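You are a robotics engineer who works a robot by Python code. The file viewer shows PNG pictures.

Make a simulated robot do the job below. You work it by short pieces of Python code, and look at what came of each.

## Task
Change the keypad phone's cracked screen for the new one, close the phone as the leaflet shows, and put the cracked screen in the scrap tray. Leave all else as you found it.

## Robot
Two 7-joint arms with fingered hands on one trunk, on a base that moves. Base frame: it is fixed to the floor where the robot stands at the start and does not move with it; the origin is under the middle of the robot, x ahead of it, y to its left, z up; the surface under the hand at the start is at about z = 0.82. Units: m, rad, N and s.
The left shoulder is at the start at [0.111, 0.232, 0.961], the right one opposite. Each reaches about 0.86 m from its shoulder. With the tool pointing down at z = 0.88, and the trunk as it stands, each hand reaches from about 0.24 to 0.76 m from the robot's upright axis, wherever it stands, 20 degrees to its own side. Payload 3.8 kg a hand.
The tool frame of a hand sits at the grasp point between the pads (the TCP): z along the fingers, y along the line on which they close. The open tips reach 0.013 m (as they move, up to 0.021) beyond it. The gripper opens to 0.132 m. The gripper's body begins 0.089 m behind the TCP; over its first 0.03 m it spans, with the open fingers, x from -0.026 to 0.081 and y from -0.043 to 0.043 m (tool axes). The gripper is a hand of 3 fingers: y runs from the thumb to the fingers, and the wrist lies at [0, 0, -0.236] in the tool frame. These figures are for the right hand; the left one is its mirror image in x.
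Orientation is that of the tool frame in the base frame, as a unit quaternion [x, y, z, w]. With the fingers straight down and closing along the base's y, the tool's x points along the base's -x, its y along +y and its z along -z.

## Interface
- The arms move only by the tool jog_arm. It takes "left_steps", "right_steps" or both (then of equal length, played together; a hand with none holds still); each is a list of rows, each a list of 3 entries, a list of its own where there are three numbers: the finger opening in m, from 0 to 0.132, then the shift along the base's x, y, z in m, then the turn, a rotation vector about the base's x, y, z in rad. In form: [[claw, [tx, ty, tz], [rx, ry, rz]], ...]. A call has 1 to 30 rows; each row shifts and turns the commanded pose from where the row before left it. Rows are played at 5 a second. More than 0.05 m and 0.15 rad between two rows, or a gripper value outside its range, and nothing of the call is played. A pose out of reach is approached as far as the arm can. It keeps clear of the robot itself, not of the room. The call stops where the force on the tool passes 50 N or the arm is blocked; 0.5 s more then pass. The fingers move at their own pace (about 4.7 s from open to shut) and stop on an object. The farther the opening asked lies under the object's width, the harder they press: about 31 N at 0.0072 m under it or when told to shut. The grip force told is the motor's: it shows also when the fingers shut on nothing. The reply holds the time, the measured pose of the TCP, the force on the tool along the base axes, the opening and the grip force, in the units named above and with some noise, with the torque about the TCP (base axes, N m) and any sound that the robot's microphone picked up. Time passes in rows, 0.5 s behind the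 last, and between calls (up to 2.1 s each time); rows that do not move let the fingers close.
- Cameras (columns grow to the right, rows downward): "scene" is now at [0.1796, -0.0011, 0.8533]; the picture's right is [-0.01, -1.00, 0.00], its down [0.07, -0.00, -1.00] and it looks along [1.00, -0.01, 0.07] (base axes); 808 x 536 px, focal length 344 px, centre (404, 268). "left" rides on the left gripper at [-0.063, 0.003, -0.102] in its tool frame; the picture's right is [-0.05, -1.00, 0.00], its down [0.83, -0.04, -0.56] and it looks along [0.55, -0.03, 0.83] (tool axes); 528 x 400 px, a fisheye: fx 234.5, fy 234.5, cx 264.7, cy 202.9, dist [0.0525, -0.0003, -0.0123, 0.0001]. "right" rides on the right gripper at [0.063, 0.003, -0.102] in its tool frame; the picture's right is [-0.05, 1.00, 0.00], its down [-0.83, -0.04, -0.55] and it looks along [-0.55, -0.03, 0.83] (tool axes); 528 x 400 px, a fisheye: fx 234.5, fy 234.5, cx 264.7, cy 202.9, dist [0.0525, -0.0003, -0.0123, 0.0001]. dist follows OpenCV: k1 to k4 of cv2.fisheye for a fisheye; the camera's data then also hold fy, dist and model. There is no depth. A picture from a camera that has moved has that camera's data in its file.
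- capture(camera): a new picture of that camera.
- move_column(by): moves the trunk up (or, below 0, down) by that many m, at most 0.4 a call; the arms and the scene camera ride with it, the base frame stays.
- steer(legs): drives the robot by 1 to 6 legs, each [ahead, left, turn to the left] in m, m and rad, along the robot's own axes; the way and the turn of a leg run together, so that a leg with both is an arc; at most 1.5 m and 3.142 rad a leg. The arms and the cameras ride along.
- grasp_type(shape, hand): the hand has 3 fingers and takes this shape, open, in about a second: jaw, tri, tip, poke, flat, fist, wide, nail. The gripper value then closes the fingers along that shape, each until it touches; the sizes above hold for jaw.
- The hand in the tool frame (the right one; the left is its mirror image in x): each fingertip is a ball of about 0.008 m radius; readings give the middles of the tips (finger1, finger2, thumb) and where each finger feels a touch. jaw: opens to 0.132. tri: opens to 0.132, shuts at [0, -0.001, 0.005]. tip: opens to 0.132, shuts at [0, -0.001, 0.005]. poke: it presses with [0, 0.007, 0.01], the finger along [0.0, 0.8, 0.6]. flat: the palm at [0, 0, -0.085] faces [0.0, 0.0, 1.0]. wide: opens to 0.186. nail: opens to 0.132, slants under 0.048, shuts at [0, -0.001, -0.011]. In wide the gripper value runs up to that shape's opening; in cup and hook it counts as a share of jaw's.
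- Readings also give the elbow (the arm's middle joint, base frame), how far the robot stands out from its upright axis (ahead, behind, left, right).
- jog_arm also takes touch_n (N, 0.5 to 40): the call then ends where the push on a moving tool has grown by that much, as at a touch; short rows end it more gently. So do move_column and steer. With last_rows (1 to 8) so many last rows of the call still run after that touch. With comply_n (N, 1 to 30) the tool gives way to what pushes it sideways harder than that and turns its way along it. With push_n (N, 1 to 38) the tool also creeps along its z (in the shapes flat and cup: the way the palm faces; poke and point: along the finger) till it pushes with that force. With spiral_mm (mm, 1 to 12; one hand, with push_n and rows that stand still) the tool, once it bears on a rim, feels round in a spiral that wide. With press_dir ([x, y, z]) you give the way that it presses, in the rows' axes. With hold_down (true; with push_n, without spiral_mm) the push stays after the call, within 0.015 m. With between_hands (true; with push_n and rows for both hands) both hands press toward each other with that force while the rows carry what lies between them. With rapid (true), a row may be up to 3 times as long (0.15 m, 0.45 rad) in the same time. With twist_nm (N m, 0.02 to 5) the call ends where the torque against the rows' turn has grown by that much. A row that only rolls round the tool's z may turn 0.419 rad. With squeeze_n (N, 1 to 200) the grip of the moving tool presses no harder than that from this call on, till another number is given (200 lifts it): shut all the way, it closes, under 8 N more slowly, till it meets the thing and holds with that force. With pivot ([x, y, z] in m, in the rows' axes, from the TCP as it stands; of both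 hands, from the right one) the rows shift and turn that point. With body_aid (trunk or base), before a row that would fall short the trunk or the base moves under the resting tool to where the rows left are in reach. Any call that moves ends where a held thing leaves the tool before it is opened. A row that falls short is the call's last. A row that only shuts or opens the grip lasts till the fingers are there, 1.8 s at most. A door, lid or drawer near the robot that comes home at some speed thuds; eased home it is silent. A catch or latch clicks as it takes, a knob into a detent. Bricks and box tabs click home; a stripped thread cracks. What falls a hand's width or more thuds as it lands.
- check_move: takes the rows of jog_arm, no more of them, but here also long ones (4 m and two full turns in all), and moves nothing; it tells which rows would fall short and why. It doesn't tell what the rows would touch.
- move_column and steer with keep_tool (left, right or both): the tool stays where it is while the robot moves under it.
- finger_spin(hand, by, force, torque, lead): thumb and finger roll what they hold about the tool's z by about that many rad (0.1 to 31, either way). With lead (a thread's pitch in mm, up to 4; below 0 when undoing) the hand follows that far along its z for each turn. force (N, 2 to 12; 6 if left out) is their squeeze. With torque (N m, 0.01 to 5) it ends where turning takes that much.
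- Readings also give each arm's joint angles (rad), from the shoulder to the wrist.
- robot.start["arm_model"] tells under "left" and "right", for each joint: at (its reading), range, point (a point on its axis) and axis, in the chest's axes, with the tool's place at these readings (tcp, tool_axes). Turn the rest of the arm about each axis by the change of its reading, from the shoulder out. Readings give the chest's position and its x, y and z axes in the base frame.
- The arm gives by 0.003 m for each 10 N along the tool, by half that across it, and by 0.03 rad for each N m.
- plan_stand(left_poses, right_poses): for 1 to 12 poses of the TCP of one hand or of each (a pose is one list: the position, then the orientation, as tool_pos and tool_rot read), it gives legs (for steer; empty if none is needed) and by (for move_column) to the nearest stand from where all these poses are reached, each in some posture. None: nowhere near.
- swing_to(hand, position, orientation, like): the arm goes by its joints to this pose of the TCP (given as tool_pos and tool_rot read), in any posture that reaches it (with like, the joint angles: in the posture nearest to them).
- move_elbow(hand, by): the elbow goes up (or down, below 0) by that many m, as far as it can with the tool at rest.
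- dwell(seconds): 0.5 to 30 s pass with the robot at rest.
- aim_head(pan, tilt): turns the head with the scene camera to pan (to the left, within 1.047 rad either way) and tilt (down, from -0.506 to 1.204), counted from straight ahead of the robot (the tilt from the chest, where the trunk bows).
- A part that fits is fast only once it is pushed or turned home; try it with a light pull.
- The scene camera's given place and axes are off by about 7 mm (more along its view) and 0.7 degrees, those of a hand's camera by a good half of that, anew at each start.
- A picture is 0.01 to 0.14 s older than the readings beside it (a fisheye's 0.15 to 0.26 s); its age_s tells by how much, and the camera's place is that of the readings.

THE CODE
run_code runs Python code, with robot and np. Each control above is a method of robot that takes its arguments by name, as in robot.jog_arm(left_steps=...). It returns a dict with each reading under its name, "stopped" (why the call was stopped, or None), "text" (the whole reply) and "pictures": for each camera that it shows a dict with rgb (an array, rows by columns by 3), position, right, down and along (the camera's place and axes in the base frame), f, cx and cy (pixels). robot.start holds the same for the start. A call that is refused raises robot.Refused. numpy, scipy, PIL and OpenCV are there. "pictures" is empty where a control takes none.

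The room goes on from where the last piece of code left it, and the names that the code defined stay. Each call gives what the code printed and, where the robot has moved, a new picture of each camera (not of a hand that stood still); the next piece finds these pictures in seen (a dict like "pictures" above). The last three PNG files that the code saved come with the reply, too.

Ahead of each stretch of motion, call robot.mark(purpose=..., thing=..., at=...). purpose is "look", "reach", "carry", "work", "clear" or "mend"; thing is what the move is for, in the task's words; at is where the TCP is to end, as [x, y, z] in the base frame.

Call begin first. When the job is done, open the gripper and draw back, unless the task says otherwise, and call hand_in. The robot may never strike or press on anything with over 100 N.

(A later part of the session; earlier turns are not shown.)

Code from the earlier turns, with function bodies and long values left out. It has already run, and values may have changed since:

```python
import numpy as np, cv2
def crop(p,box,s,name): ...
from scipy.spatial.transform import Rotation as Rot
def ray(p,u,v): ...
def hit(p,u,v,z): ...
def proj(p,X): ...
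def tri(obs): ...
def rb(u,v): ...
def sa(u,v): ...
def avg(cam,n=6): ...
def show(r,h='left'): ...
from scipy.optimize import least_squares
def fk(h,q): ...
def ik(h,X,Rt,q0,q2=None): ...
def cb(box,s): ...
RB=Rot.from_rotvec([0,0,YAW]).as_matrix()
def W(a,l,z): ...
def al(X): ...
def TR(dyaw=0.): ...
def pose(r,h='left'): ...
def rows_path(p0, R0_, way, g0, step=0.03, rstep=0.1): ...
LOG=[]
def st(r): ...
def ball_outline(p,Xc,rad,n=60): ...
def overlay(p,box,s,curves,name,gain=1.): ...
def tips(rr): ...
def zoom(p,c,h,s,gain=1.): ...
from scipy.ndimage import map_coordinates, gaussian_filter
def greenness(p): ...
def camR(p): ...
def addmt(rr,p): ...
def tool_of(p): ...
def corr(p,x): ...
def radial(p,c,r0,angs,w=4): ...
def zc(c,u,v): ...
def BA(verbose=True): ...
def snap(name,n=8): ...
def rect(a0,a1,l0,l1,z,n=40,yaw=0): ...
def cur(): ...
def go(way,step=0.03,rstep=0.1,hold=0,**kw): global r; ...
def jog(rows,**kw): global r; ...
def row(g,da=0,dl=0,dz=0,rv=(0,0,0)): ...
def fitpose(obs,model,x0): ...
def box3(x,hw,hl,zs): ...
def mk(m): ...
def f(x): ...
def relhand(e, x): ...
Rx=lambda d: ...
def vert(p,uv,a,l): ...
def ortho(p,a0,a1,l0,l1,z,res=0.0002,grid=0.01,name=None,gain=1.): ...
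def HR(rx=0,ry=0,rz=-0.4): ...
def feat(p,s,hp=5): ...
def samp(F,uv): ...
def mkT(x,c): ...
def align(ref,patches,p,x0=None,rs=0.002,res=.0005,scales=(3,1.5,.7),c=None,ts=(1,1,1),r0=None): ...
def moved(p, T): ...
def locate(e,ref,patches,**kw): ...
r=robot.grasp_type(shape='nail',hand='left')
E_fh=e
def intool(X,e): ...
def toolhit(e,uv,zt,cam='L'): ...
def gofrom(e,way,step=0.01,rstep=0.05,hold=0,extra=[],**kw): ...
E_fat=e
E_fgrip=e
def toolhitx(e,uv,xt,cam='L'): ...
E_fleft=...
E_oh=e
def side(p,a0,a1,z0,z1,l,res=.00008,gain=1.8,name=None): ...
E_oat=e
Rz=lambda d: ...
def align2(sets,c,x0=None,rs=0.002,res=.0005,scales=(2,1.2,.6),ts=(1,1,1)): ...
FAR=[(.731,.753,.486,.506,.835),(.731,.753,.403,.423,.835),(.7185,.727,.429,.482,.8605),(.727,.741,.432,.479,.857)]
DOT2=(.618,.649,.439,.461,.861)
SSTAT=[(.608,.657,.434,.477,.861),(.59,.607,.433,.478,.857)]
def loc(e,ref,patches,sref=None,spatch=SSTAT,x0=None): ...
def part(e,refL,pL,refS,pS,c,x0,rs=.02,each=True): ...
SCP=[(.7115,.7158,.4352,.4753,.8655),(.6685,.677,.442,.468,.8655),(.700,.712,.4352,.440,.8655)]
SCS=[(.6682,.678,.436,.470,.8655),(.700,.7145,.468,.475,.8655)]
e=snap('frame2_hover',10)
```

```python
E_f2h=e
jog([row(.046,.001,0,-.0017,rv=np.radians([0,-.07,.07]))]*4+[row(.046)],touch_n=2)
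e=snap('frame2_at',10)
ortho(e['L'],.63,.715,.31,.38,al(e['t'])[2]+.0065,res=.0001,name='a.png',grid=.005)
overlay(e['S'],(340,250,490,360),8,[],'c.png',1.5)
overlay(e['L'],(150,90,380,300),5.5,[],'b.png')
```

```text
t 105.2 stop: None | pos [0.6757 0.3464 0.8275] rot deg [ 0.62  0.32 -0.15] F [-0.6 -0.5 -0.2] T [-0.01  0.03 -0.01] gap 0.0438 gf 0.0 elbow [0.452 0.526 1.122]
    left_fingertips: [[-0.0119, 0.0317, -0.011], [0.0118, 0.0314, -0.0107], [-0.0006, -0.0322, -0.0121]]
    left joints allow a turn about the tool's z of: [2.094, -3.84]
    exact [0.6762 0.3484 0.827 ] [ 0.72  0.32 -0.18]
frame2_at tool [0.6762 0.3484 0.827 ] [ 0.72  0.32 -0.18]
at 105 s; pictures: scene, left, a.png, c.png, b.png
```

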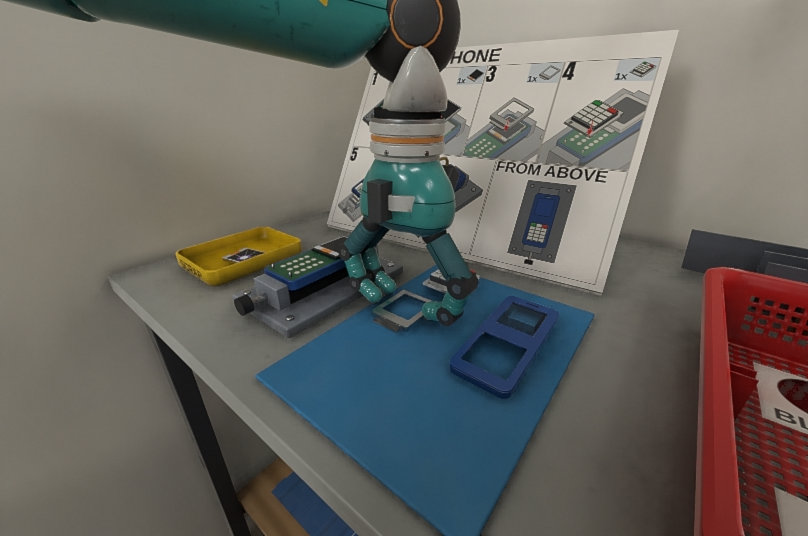

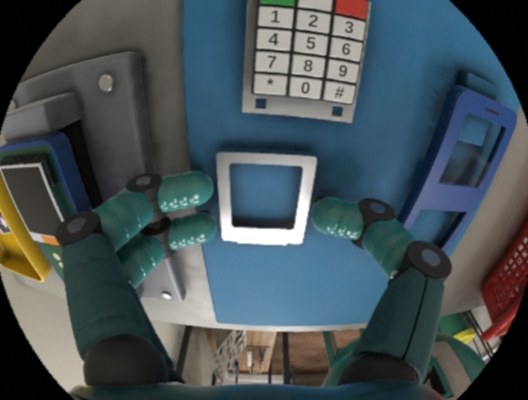

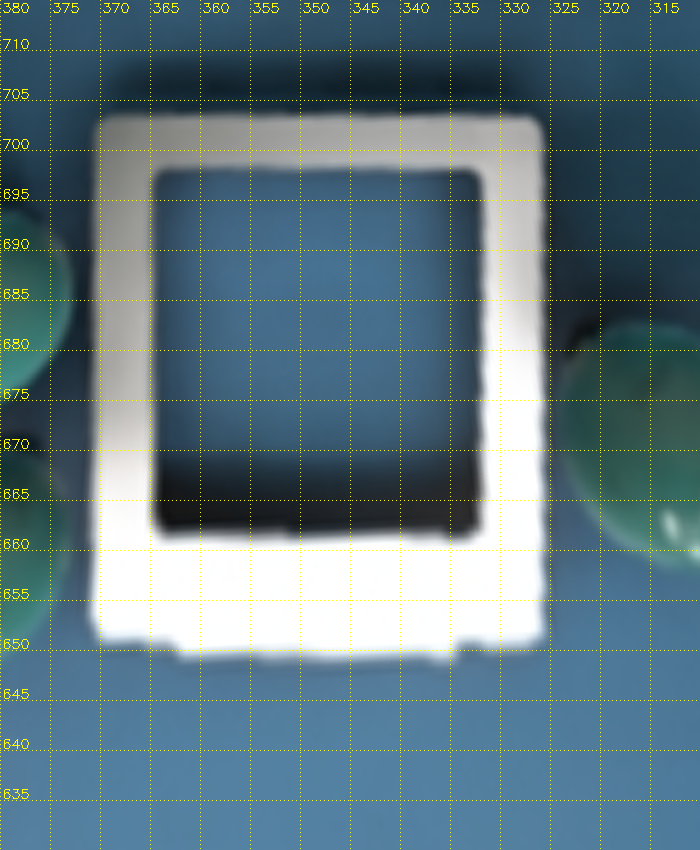

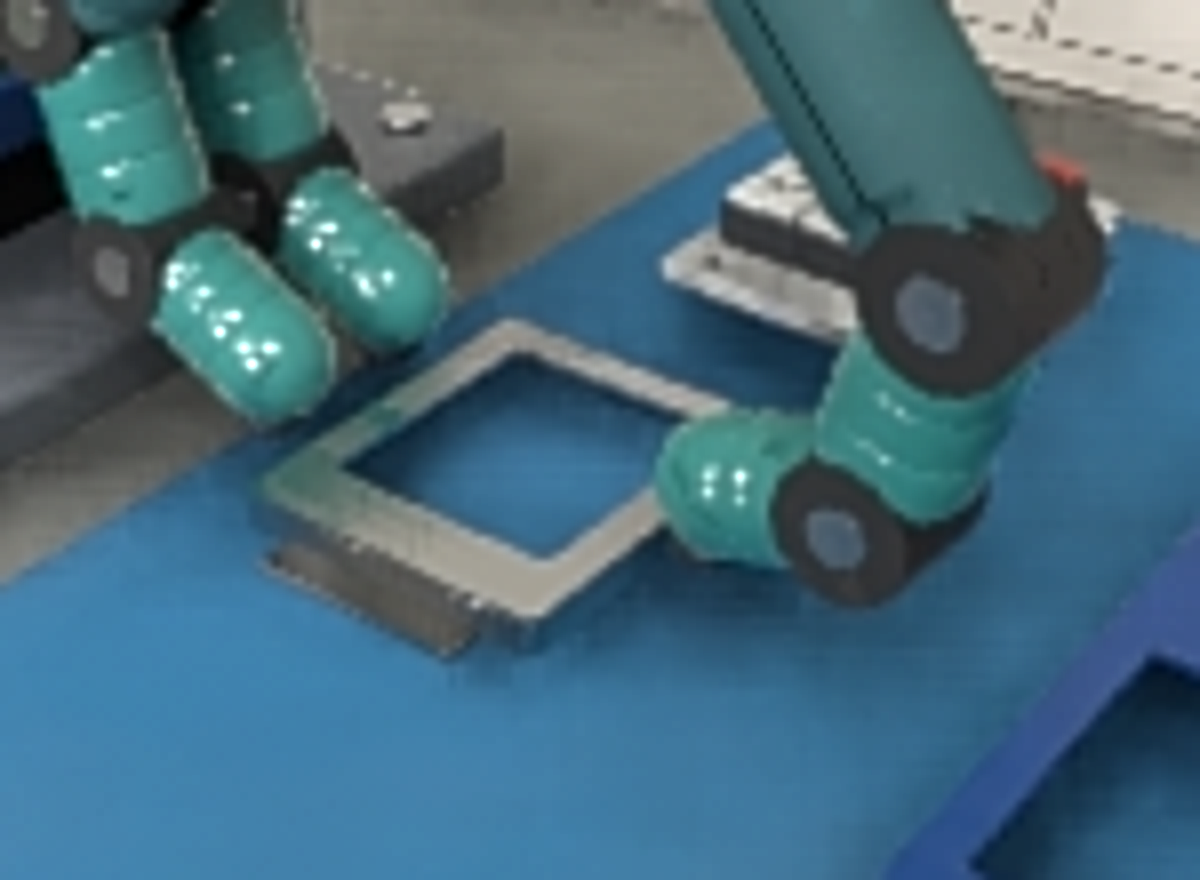

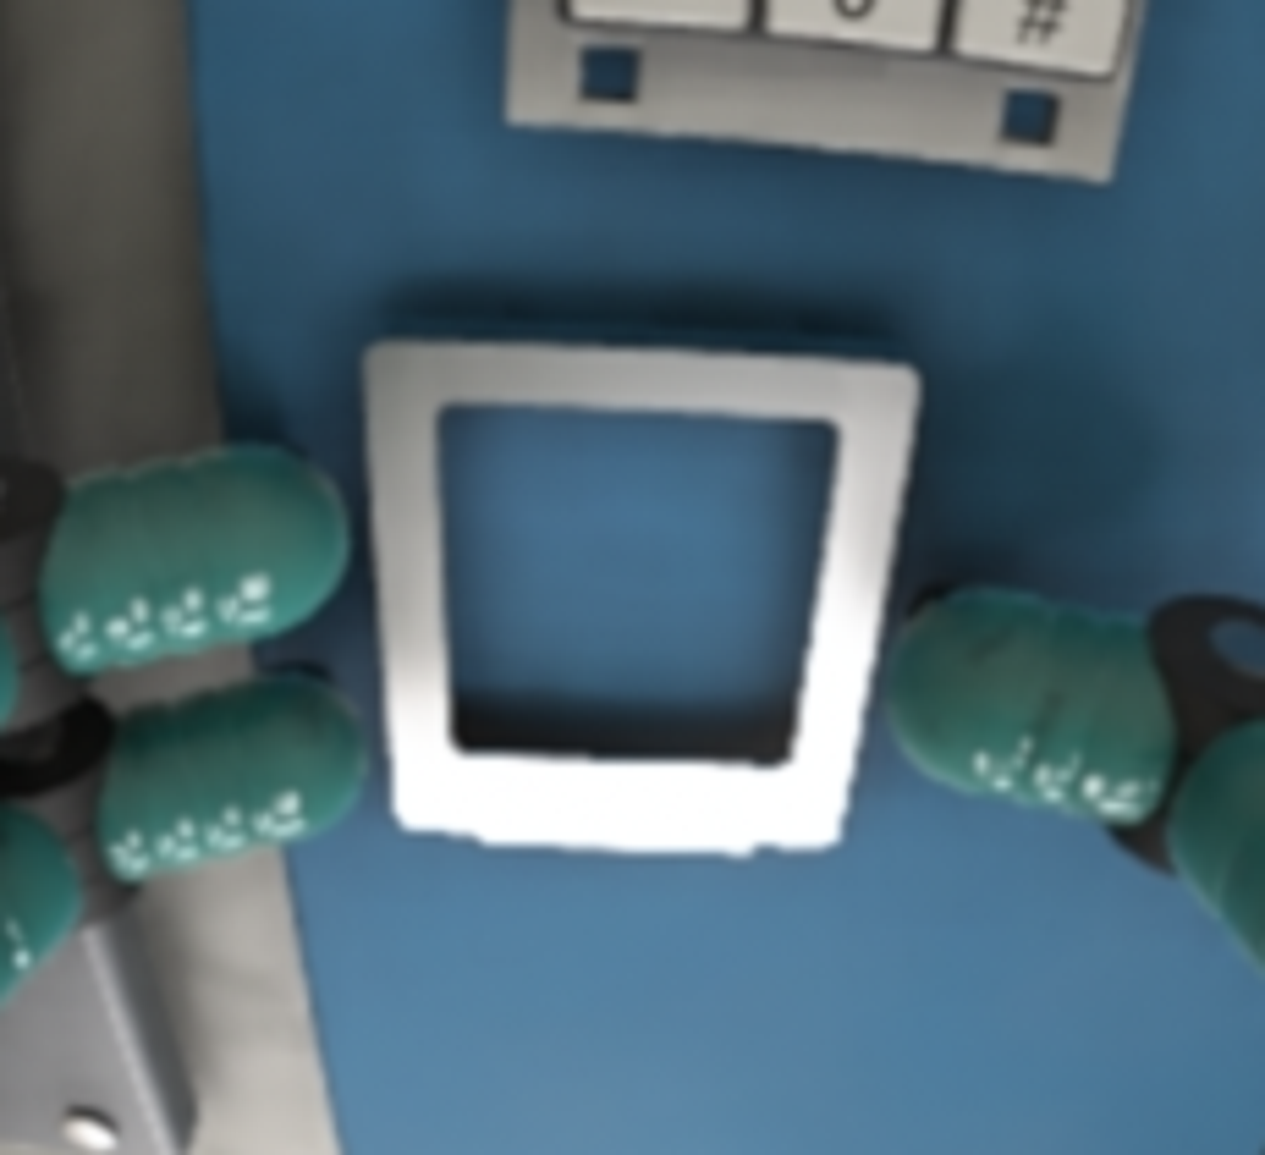

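```python
jog([row(.046,-.0003,0,-.0015)]*2+[row(.046)]+[row(.033)]*4,squeeze_n=5)
e=snap('frame2_grip')
overlay(e['S'],(340,250,490,360),8,[],'c.png',1.5)
if .036<r['left_finger_gap']<.042:
    robot.mark(purpose='carry',thing='screen frame onto the phone',at=W(.691,.4553,.8605).tolist())
    jog([row(.033,dz=.001)]*2+[row(.033,dz=.002)]*3)
    e=snap('frame2_lift')
    overlay(e['S'],(340,250,490,360),8,[],'a.png',1.5)
    overlay(e['L'],(150,90,380,300),5.5,[],'b.png')
```

```text
t 107.1 stop: None | pos [0.6755 0.3473 0.8242] rot deg [ 0.73  0.35 -0.15] F [-0.1  0.1  1.7] T [ 0.    0.01 -0.03] gap 0.0397 gf 5.2 elbow [0.446 0.528 1.118]
    left_mean force: [0.02, -0.23, 0.98]
    left_fingertips: [[-0.012, 0.0281, -0.0112], [0.0121, 0.0273, -0.011], [0.0, -0.0277, -0.0122]]
    left_touch: [[-0.0116, 0.0223, -0.0058], [0.0109, 0.0233, -0.0037], [0.0003, -0.022, -0.0054]]
    left joints allow a turn about the tool's z of: [2.094, -3.84]
    exact [0.6748 0.3481 0.8241] [ 0.71  0.35 -0.28]
frame2_grip tool [0.6748 0.3481 0.8241] [ 0.71  0.35 -0.28]
t 108.5 stop: None | pos [0.6745 0.3473 0.8321] rot deg [ 0.62  0.32 -0.15] F [-0.2  0.4 -0.5] T [-0.01  0.01  0.02] gap 0.0389 gf 5.1 elbow [0.449 0.531 1.122]
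    left_fingertips: [[-0.012, 0.0281, -0.0112], [0.0119, 0.0284, -0.0112], [0.0, -0.0277, -0.0122]]
    left_touch: [[-0.0118, 0.0231, -0.0042], [0.0111, 0.0234, -0.0035], [0.0008, -0.0225, -0.0031]]
    left joints allow a turn about the tool's z of: [2.094, -3.84]
    exact [0.6753 0.3475 0.8316] [ 0.65  0.28 -0.21]
frame2_lift tool [0.6753 0.3475 0.8316] [ 0.65  0.28 -0.21]
at 109 s; pictures: scene, left, c.png, a.png, b.png
```

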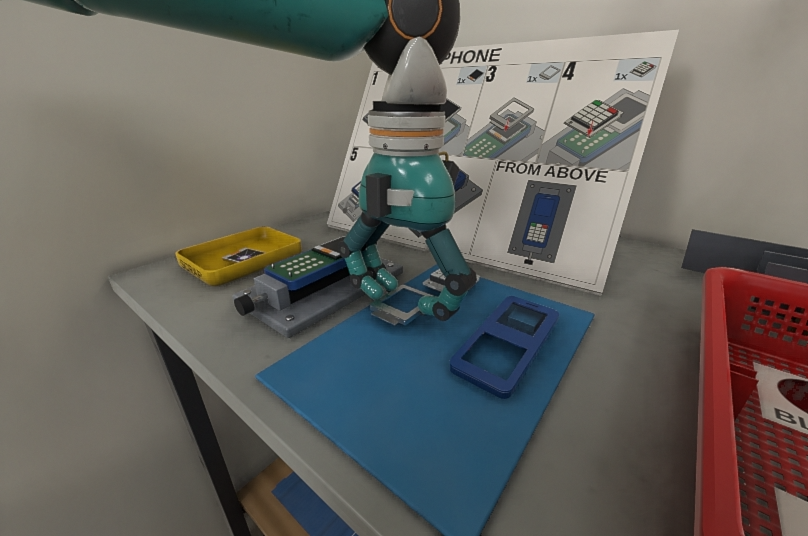

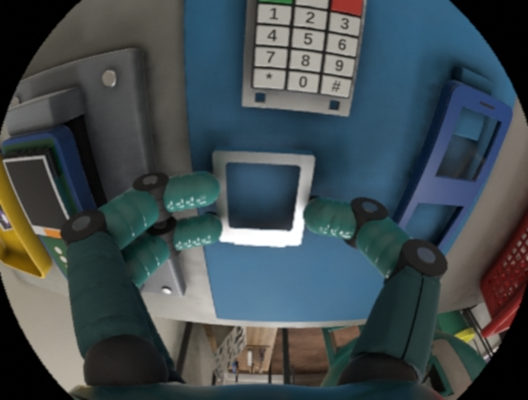

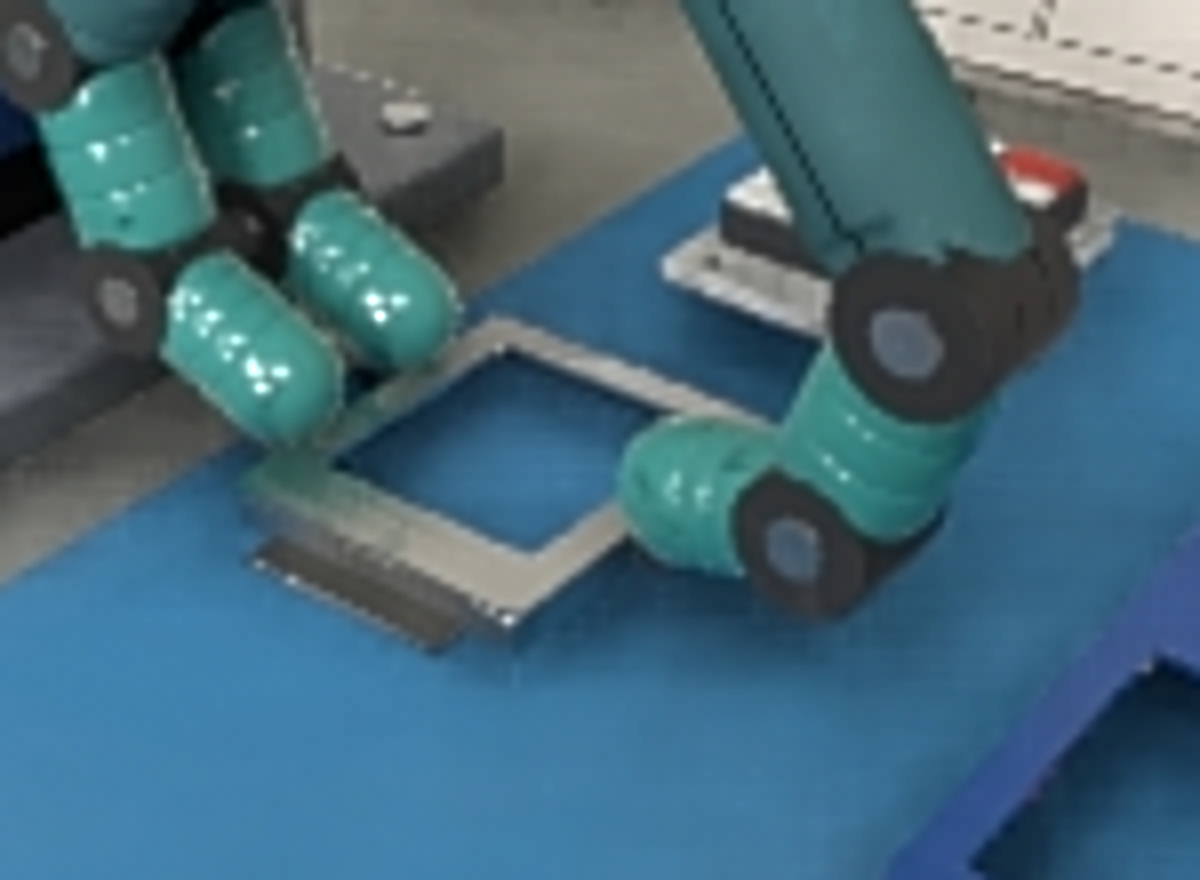

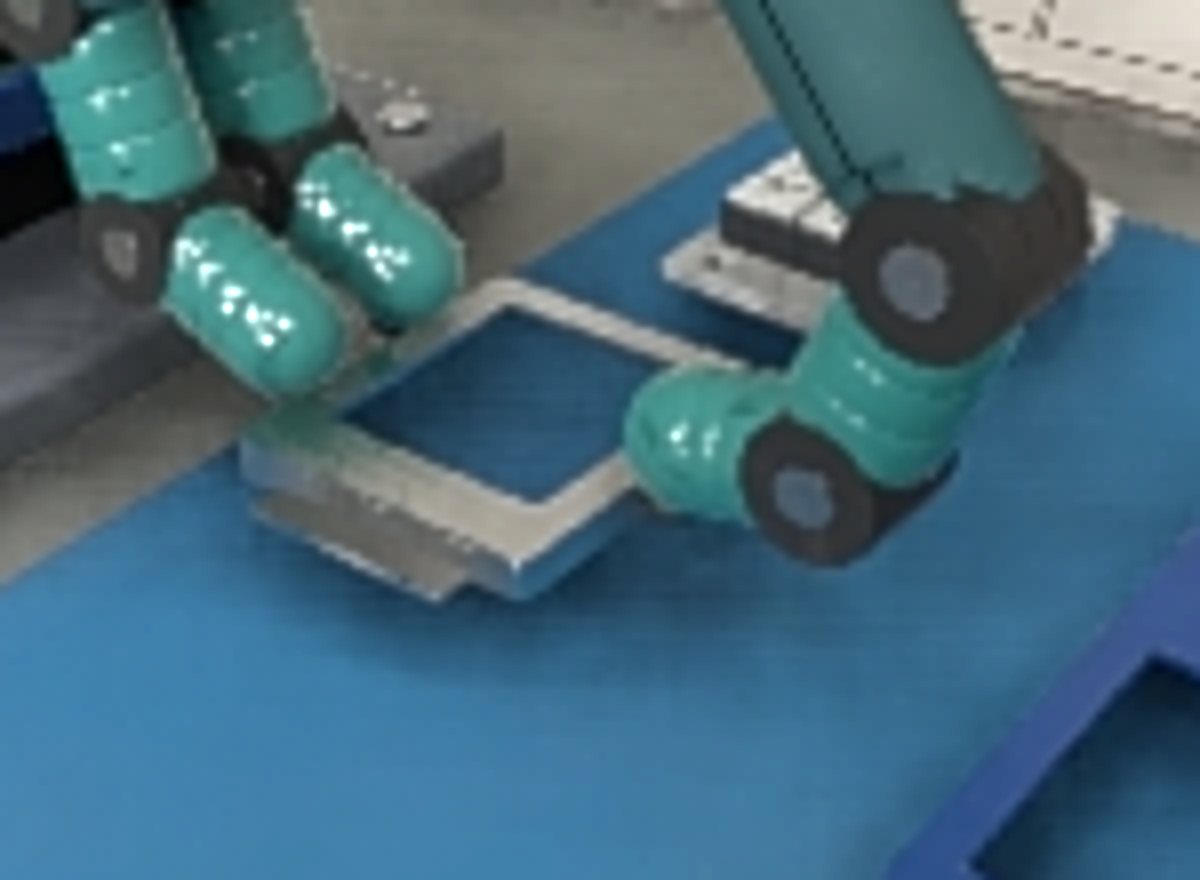

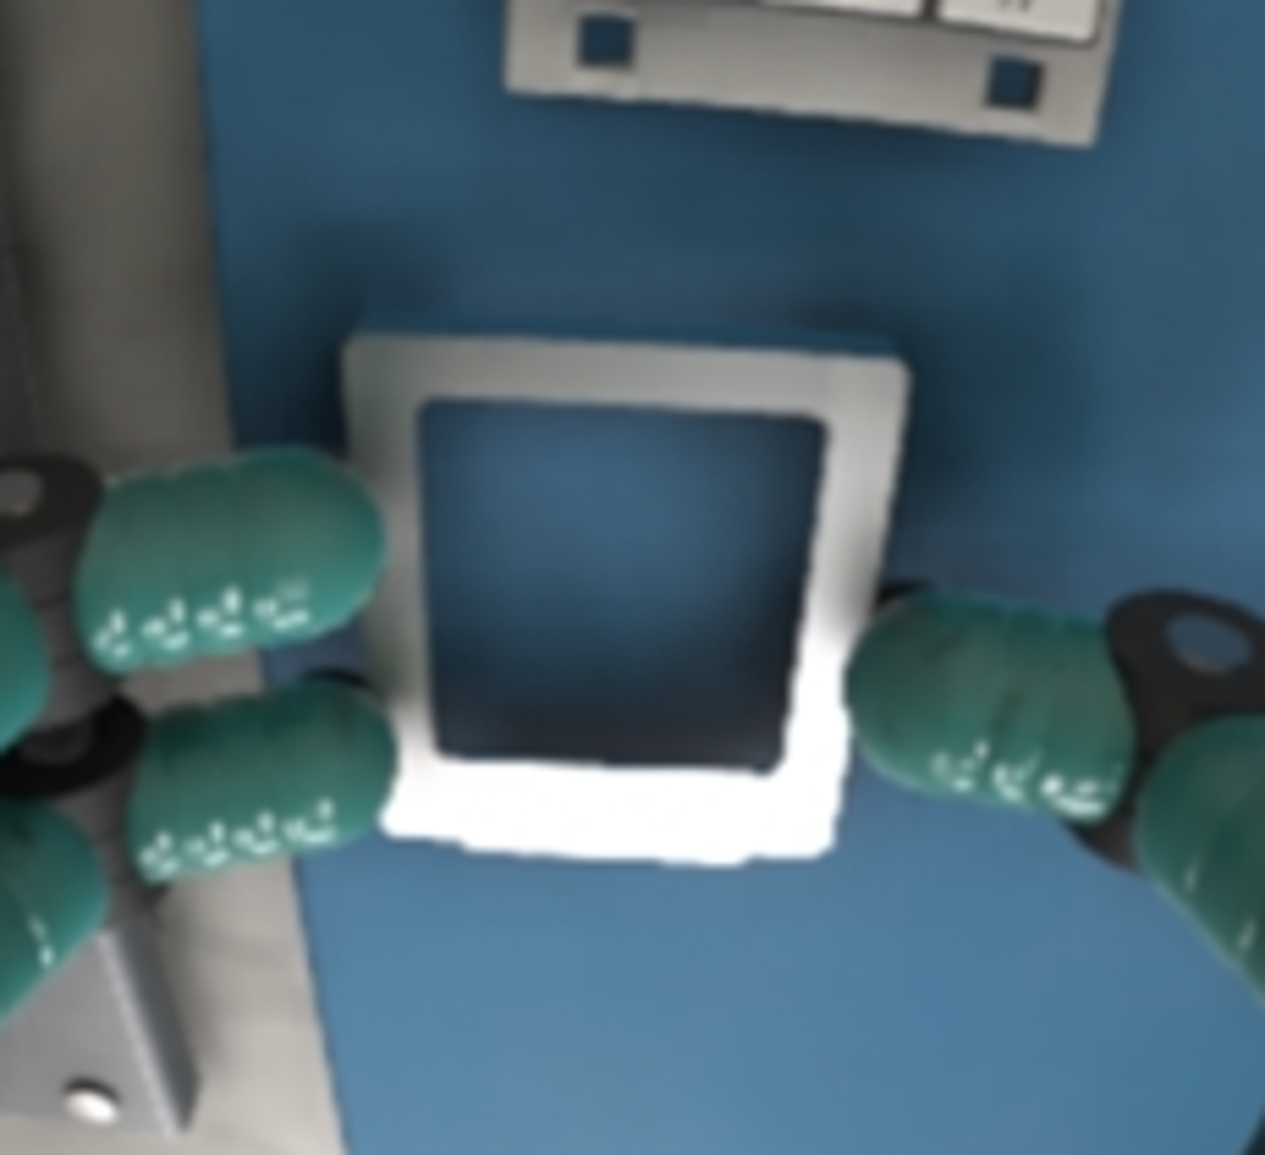

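```python
R_=HR(.6,.2,-.4)
go([(W(.676,.348,.856),R_,.033),(W(.679,.365,.882),R_,.033),(W(.689,.445,.886),R_,.033),(W(.6915,.4545,.879),R_,.033),(W(.6915,.455,.873),R_,.033),(W(.6915,.455,.870),R_,.033)],step=.015,hold=2)
e=snap('frame2_over',12);loc(e,E_fat['Lt'],FAR+[(.618,.64,.439,.472,.861)],E_fat['S'],[(.608,.645,.434,.477,.861),SSTAT[1]])
overlay(e['L'],(150,90,380,300),5.5,[],'a.png')
overlay(e['S'],(285,200,405,290),11,[],'b.png',1.5)
```

```text
t 111.8 stop: None | pos [0.69   0.4545 0.8697] rot deg [ 0.25 -0.04 -0.26] F [-0.1  0.4  0. ] T [0.02 0.   0.01] gap 0.0389 gf 5.1 elbow [0.416 0.559 1.147]
    left_mean force: [0.11, 0.1, -0.22]
    left_fingertips: [[-0.012, 0.0281, -0.0112], [0.0119, 0.0284, -0.0112], [0.0, -0.0277, -0.0122]]
    left_touch: [[-0.0122, 0.0232, -0.0037], [0.0114, 0.0222, -0.0038], [0.0005, -0.0223, -0.0038]]
    left joints allow a turn about the tool's z of: [1.745, -4.014]
    exact [0.6909 0.4544 0.8704] [ 0.28 -0.03 -0.23]
frame2_over tool [0.6909 0.4544 0.8704] [ 0.28 -0.03 -0.23]
frame2_over true tool [0.6907 0.4549 0.8695] [ 0.28 -0.01 -0.21] [0.93 0.97 0.88 0.91 0.98] [ 0.1 -0.5  0.9]
  scene shift [-0.02  0.   -0.02] [0.97 0.98]
at 112 s; pictures: scene, left, a.png, b.png
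```

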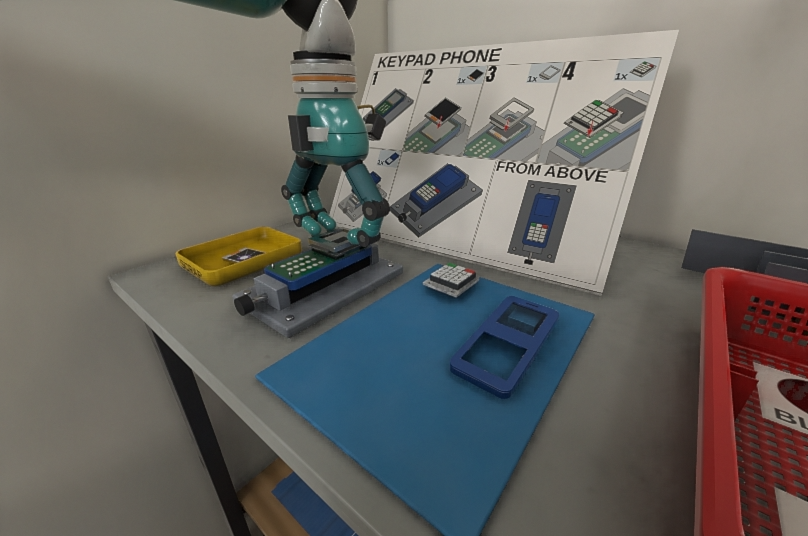

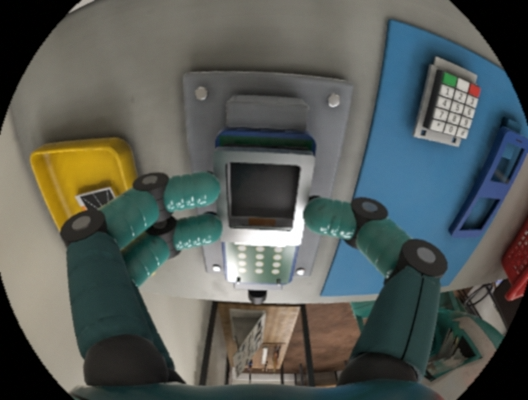

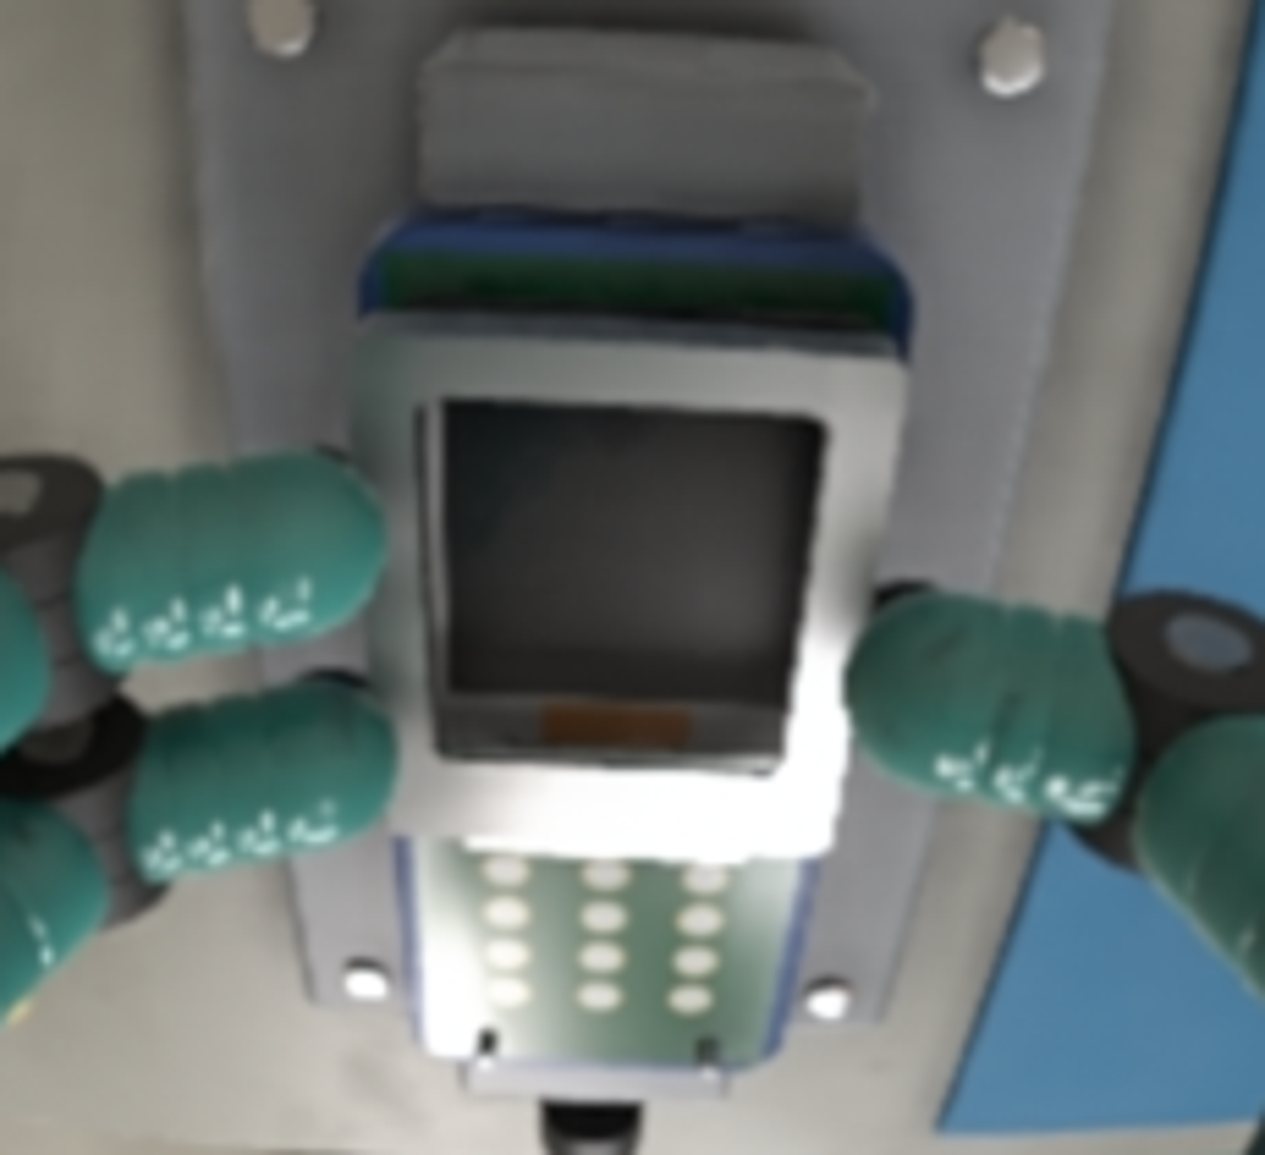

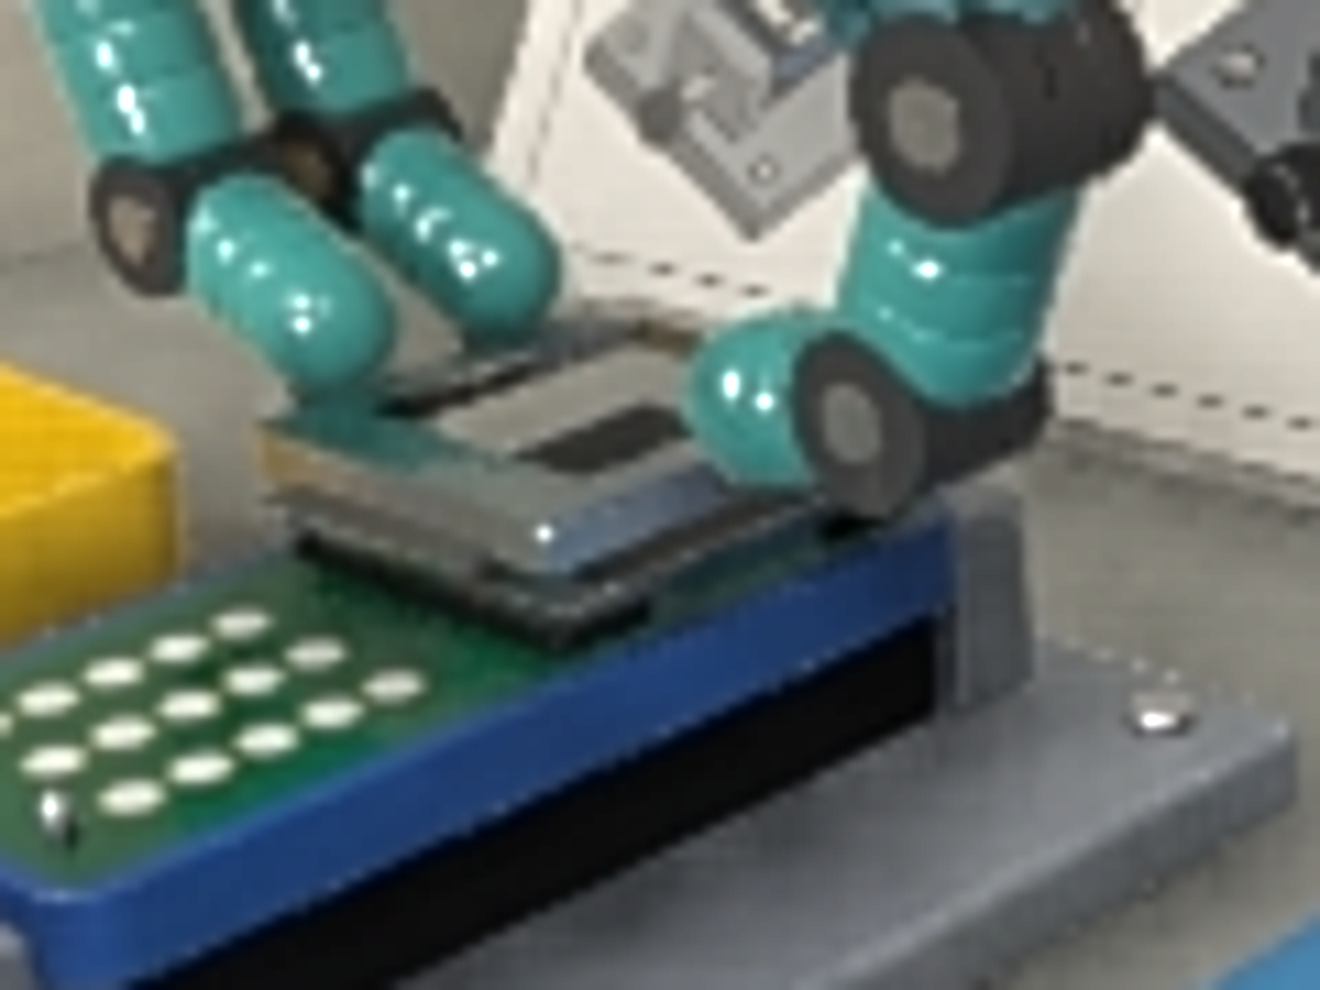

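```python
def edgefit(p,segs,x0,rs=.02,w0=3.,verbose=False):
    # segs: (P0,P1,inward dir toward the bright part) in part axes
    Y=gaussian_filter(p['rgb'].astype(float)@np.array([.6,.4,0]),.5);x=np.array(x0,float);xp=x.copy()
    P_=np.vstack([np.linspace(a,b,max(3,int(np.linalg.norm(np.subtract(a,b))/.001))) for a,b,n in segs]);N_=np.vstack([np.tile(n,(max(3,int(np.linalg.norm(np.subtract(a,b))/.001)),1)) for a,b,n in segs])
    T_=np.cross(N_,[0,0,1.])
    pr=lambda x,Q:proj(p,(Rot.from_rotvec(x[3:]).apply(Q)+x[:3])@RB.T)
    for w in(w0,2,1.5):
        uv=pr(x,P_);t=pr(x,P_+T_*1e-4)-uv;n=np.c_[t[:,1],-t[:,0]];n/=np.linalg.norm(n,axis=1)[:,None];n*=np.sign(((pr(x,P_+N_*1e-4)-uv)*n).sum(1))[:,None]
        s=np.arange(-w,w+.01,.05);q=uv[:,None]+s[None,:,None]*n[:,None]
        g=np.gradient(map_coordinates(Y,[q[...,1],q[...,0]],order=3),axis=1);i=g.argmax(1);E=uv+s[i][:,None]*n;ok=(i>0)&(i<len(s)-1)&(g.max(1)>.25)
        sol=least_squares(lambda x:np.r_[((pr(x,P_)-E)*n).sum(1)[ok]/.3,(x[3:]-xp[3:])/rs],x,x_scale=1e-3,loss='soft_l1');x=sol.x
    if verbose: print('   edges',ok.sum(),len(ok),'rms px',(sol.fun[:-3]*.3).std().round(2),x[:3],np.degrees(x[3:]).round(2))
    return x
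FS=[((.0213,-.014,0),(.0213,.014,0),(1,0,0)),((-.0163,-.014,0),(-.0163,.014,0),(-1,0,0)),((-.013,.0169,0),(.018,.0169,0),(0,1,0)),((-.013,-.0169,0),(.018,-.0169,0),(0,-1,0)),
 ((.0271,-.02,0),(.0271,.02,0),(-1,0,0)),((.008,-.023,0),(.024,-.023,0),(0,1,0)),((.018,.023,0),(.024,.023,0),(0,-1,0))]
xf0=np.array([.6916,.4553,.8665,0,0,-.005])
refs=[edgefit(x['Lt'],FS,xf0,verbose=True) for x in(E_fat,E_fgrip,E_fh)]
E_f2l=[x for x in LOG if x['name']=='frame2_lift'][0]
def aspose(img,e):
    q=dict(e['Lt']);q['rgb']=img['rgb'];return q
xa=edgefit(aspose(E_f2l['L'],e),FS,xf0+[0,0,.009,0,0,0],verbose=True)
xb=edgefit(e['Lt'],FS,xa,w0=2,verbose=True)
xfr=np.mean(refs[:2],0)
for x in(xa,xb): print((x-xfr)[:3]*1000,np.degrees((x-xfr)[3:]))
xq=edgefit(E_f2h['L'],FS,[.6753,.348,.8305,0,0,0],verbose=True)
overlay(e['St'],(285,200,405,290),11,[proj(e['St'],c) for c in box3(xf0+xa-xfr,.023,.0271,[0,-.0055])],'a.png',1.5)
overlay(E_fat['S'],(285,200,405,290),11,[proj(E_fat['S'],c) for c in box3(xf0,.023,.0271,[0,-.0055])],'b.png',1.5)
```

```text
edges 180 180 rms px 0.22 [0.6909 0.4553 0.866 ] [-1.47  0.59 -0.11]
   edges 179 180 rms px 0.23 [0.691  0.4553 0.8662] [-0.77  0.2  -0.34]
   edges 180 180 rms px 0.18 [0.6913 0.4553 0.8663] [ 0.46  0.42 -0.4 ]
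   edges 180 180 rms px 0.28 [0.6912 0.4562 0.8755] [-0.65  0.21 -0.19]
   edges 168 180 rms px 0.27 [0.6914 0.4564 0.8761] [-1.54  0.33  0.2 ]
[0.2439 0.9351 9.4112] [ 0.4751 -0.1872  0.0329]
[0.4813 1.1157 9.9743] [-0.4188 -0.07    0.4283]
   edges 180 180 rms px 0.26 [0.675  0.3481 0.8297] [-0.32 -0.22 -0.09]
at 112 s; pictures: a.png, b.png
```

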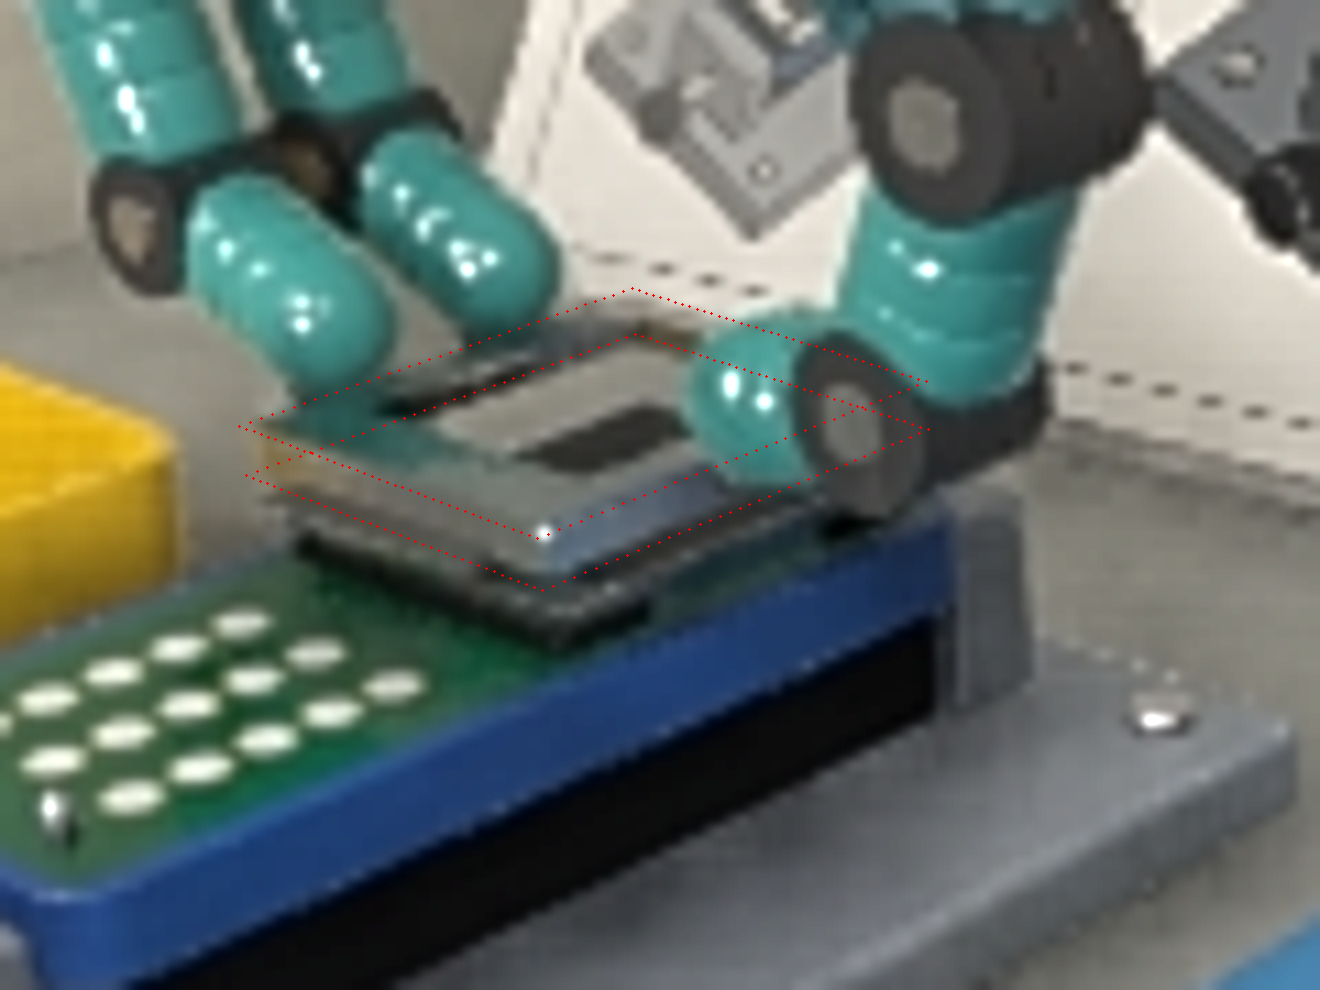

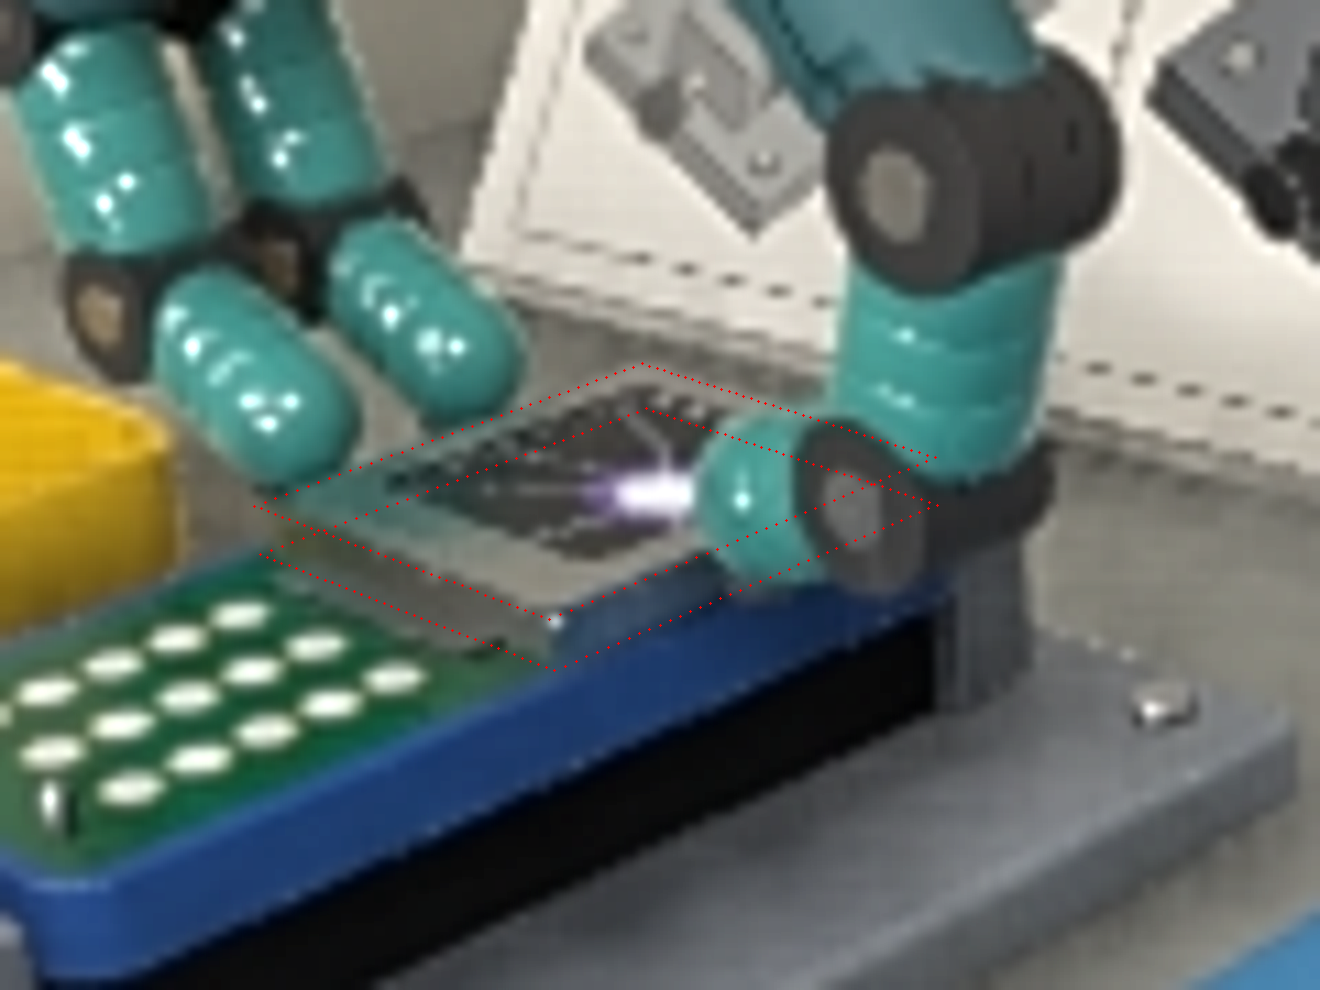

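```python
FPL=FAR+[(.618,.64,.439,.472,.861)];FPS=[(.608,.645,.434,.477,.861),SSTAT[1]]
def fcheck(name,dz):
    global e
    e=snap(name,12);loc(e,E_fat['Lt'],FPL,E_fat['S'],FPS)
    xa=edgefit(aspose(E_f2l['L'],e),FS,xf0+[0,0,e['tt'][2]-.8602,0,0,0]);xb=edgefit(e['Lt'],FS,xa,w0=2)
    for x in(xa,xb): print('   offset',((x-xfr)[:3]*1000).round(2),np.degrees((x-xfr)[3:]).round(2))
jog([row(.033,-.00005,-.0002,-.0016)]*4+[row(.033)],touch_n=2.5)
fcheck('frame2_over2',.003)
```

```text
t 113.0 stop: None | pos [0.6907 0.4544 0.8638] rot deg [ 0.25 -0.04 -0.26] F [-0.2 -1.1  1. ] T [-0.04 -0.02 -0.01] gap 0.0389 gf 5.0 elbow [0.414 0.56  1.142]
    left_fingertips: [[-0.012, 0.0281, -0.0112], [0.0119, 0.0284, -0.0112], [0.0, -0.0277, -0.0122]]
    left_touch: [[-0.0118, 0.0224, -0.0037], [0.0113, 0.0229, -0.0036], [0.0009, -0.021, -0.0049]]
    left joints allow a turn about the tool's z of: [1.745, -4.014]
    exact [0.6903 0.455  0.8625] [ 0.35  0.   -0.24]
frame2_over2 tool [0.6903 0.455  0.8625] [ 0.35  0.   -0.24]
frame2_over2 true tool [0.691  0.4546 0.8636] [ 0.35 -0.   -0.22] [0.95 0.98 0.92 0.91 0.98] [-0.7  0.5 -1.1]
  scene shift [-0.01  0.02  0.03] [0.98 0.98]
   offset [0.45 0.56 3.55] [ 0.54 -0.17  0.03]
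   offset [-0.77  0.09  1.51] [ 1.44  2.16 -0.4 ]
at 113 s; pictures: scene, left
```

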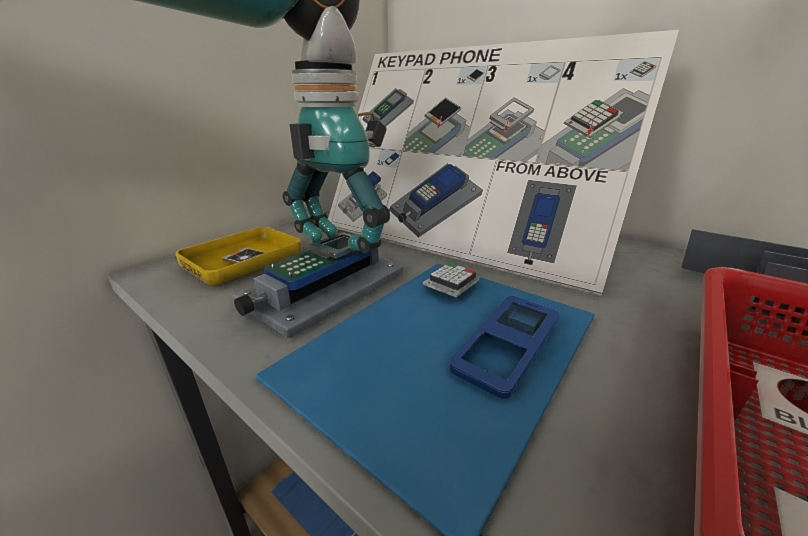

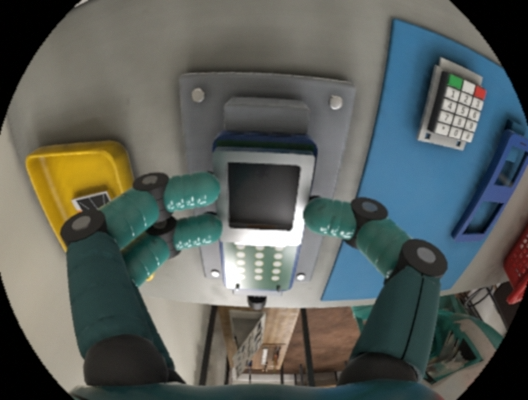

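```python
jog([row(.033,-.0004,-.0004,-.0003),row(.033,dz=-.0005)]+[row(.033,dz=-.0007)]*6,touch_n=3)
fcheck('frame2_in',0)
overlay(e['L'],(150,90,380,300),5.5,[],'a.png')
overlay(e['St'],(285,200,405,290),11,[proj(e['St'],c) for c in box3(xf0,.023,.0271,[0])],'b.png',1.5)
```

```text
t 114.8 stop: stopped in row 6 (left hand): the force on the tool changed by as much as was asked; the commanded pose now lies on the row's line, as far along as the tool got | pos [0.6901 0.4545 0.8605] rot deg [ 0.25 -0.04 -0.26] F [-0.6  1.  -0.7] T [ 0.04 -0.04 -0.01] gap 0.0389 gf 4.8 elbow [0.41  0.561 1.144]
    left_fingertips: [[-0.012, 0.0281, -0.0112], [0.0119, 0.0284, -0.0112], [0.0, -0.0277, -0.0122]]
    left_touch: [[-0.0112, 0.0231, -0.004], [0.0128, 0.0233, -0.0038], [-0.0009, -0.022, -0.0041]]
    left joints allow a turn about the tool's z of: [1.745, -4.014]
    heard: snap
    stopped in row 6 (left hand): the force on the tool changed by as much as was asked; the commanded pose now lies on the row's line, as far along as the tool got
    exact [0.6909 0.4545 0.8612] [ 0.41 -0.1  -0.23]
frame2_in tool [0.6909 0.4545 0.8612] [ 0.41 -0.1  -0.23]
frame2_in true tool [0.6906 0.4539 0.8603] [ 0.41 -0.09 -0.21] [0.95 0.98 0.96 0.97 0.96] [0.3 0.6 0.9]
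  scene shift [-0.07  0.02 -0.05] [0.97 0.98]
   offset [ 0.12 -0.09  0.24] [ 0.6  -0.27  0.03]
   offset [-0.03  0.    0.18] [ 1.45 -0.1  -0.14]
at 115 s; pictures: scene, a.png, b.png
```

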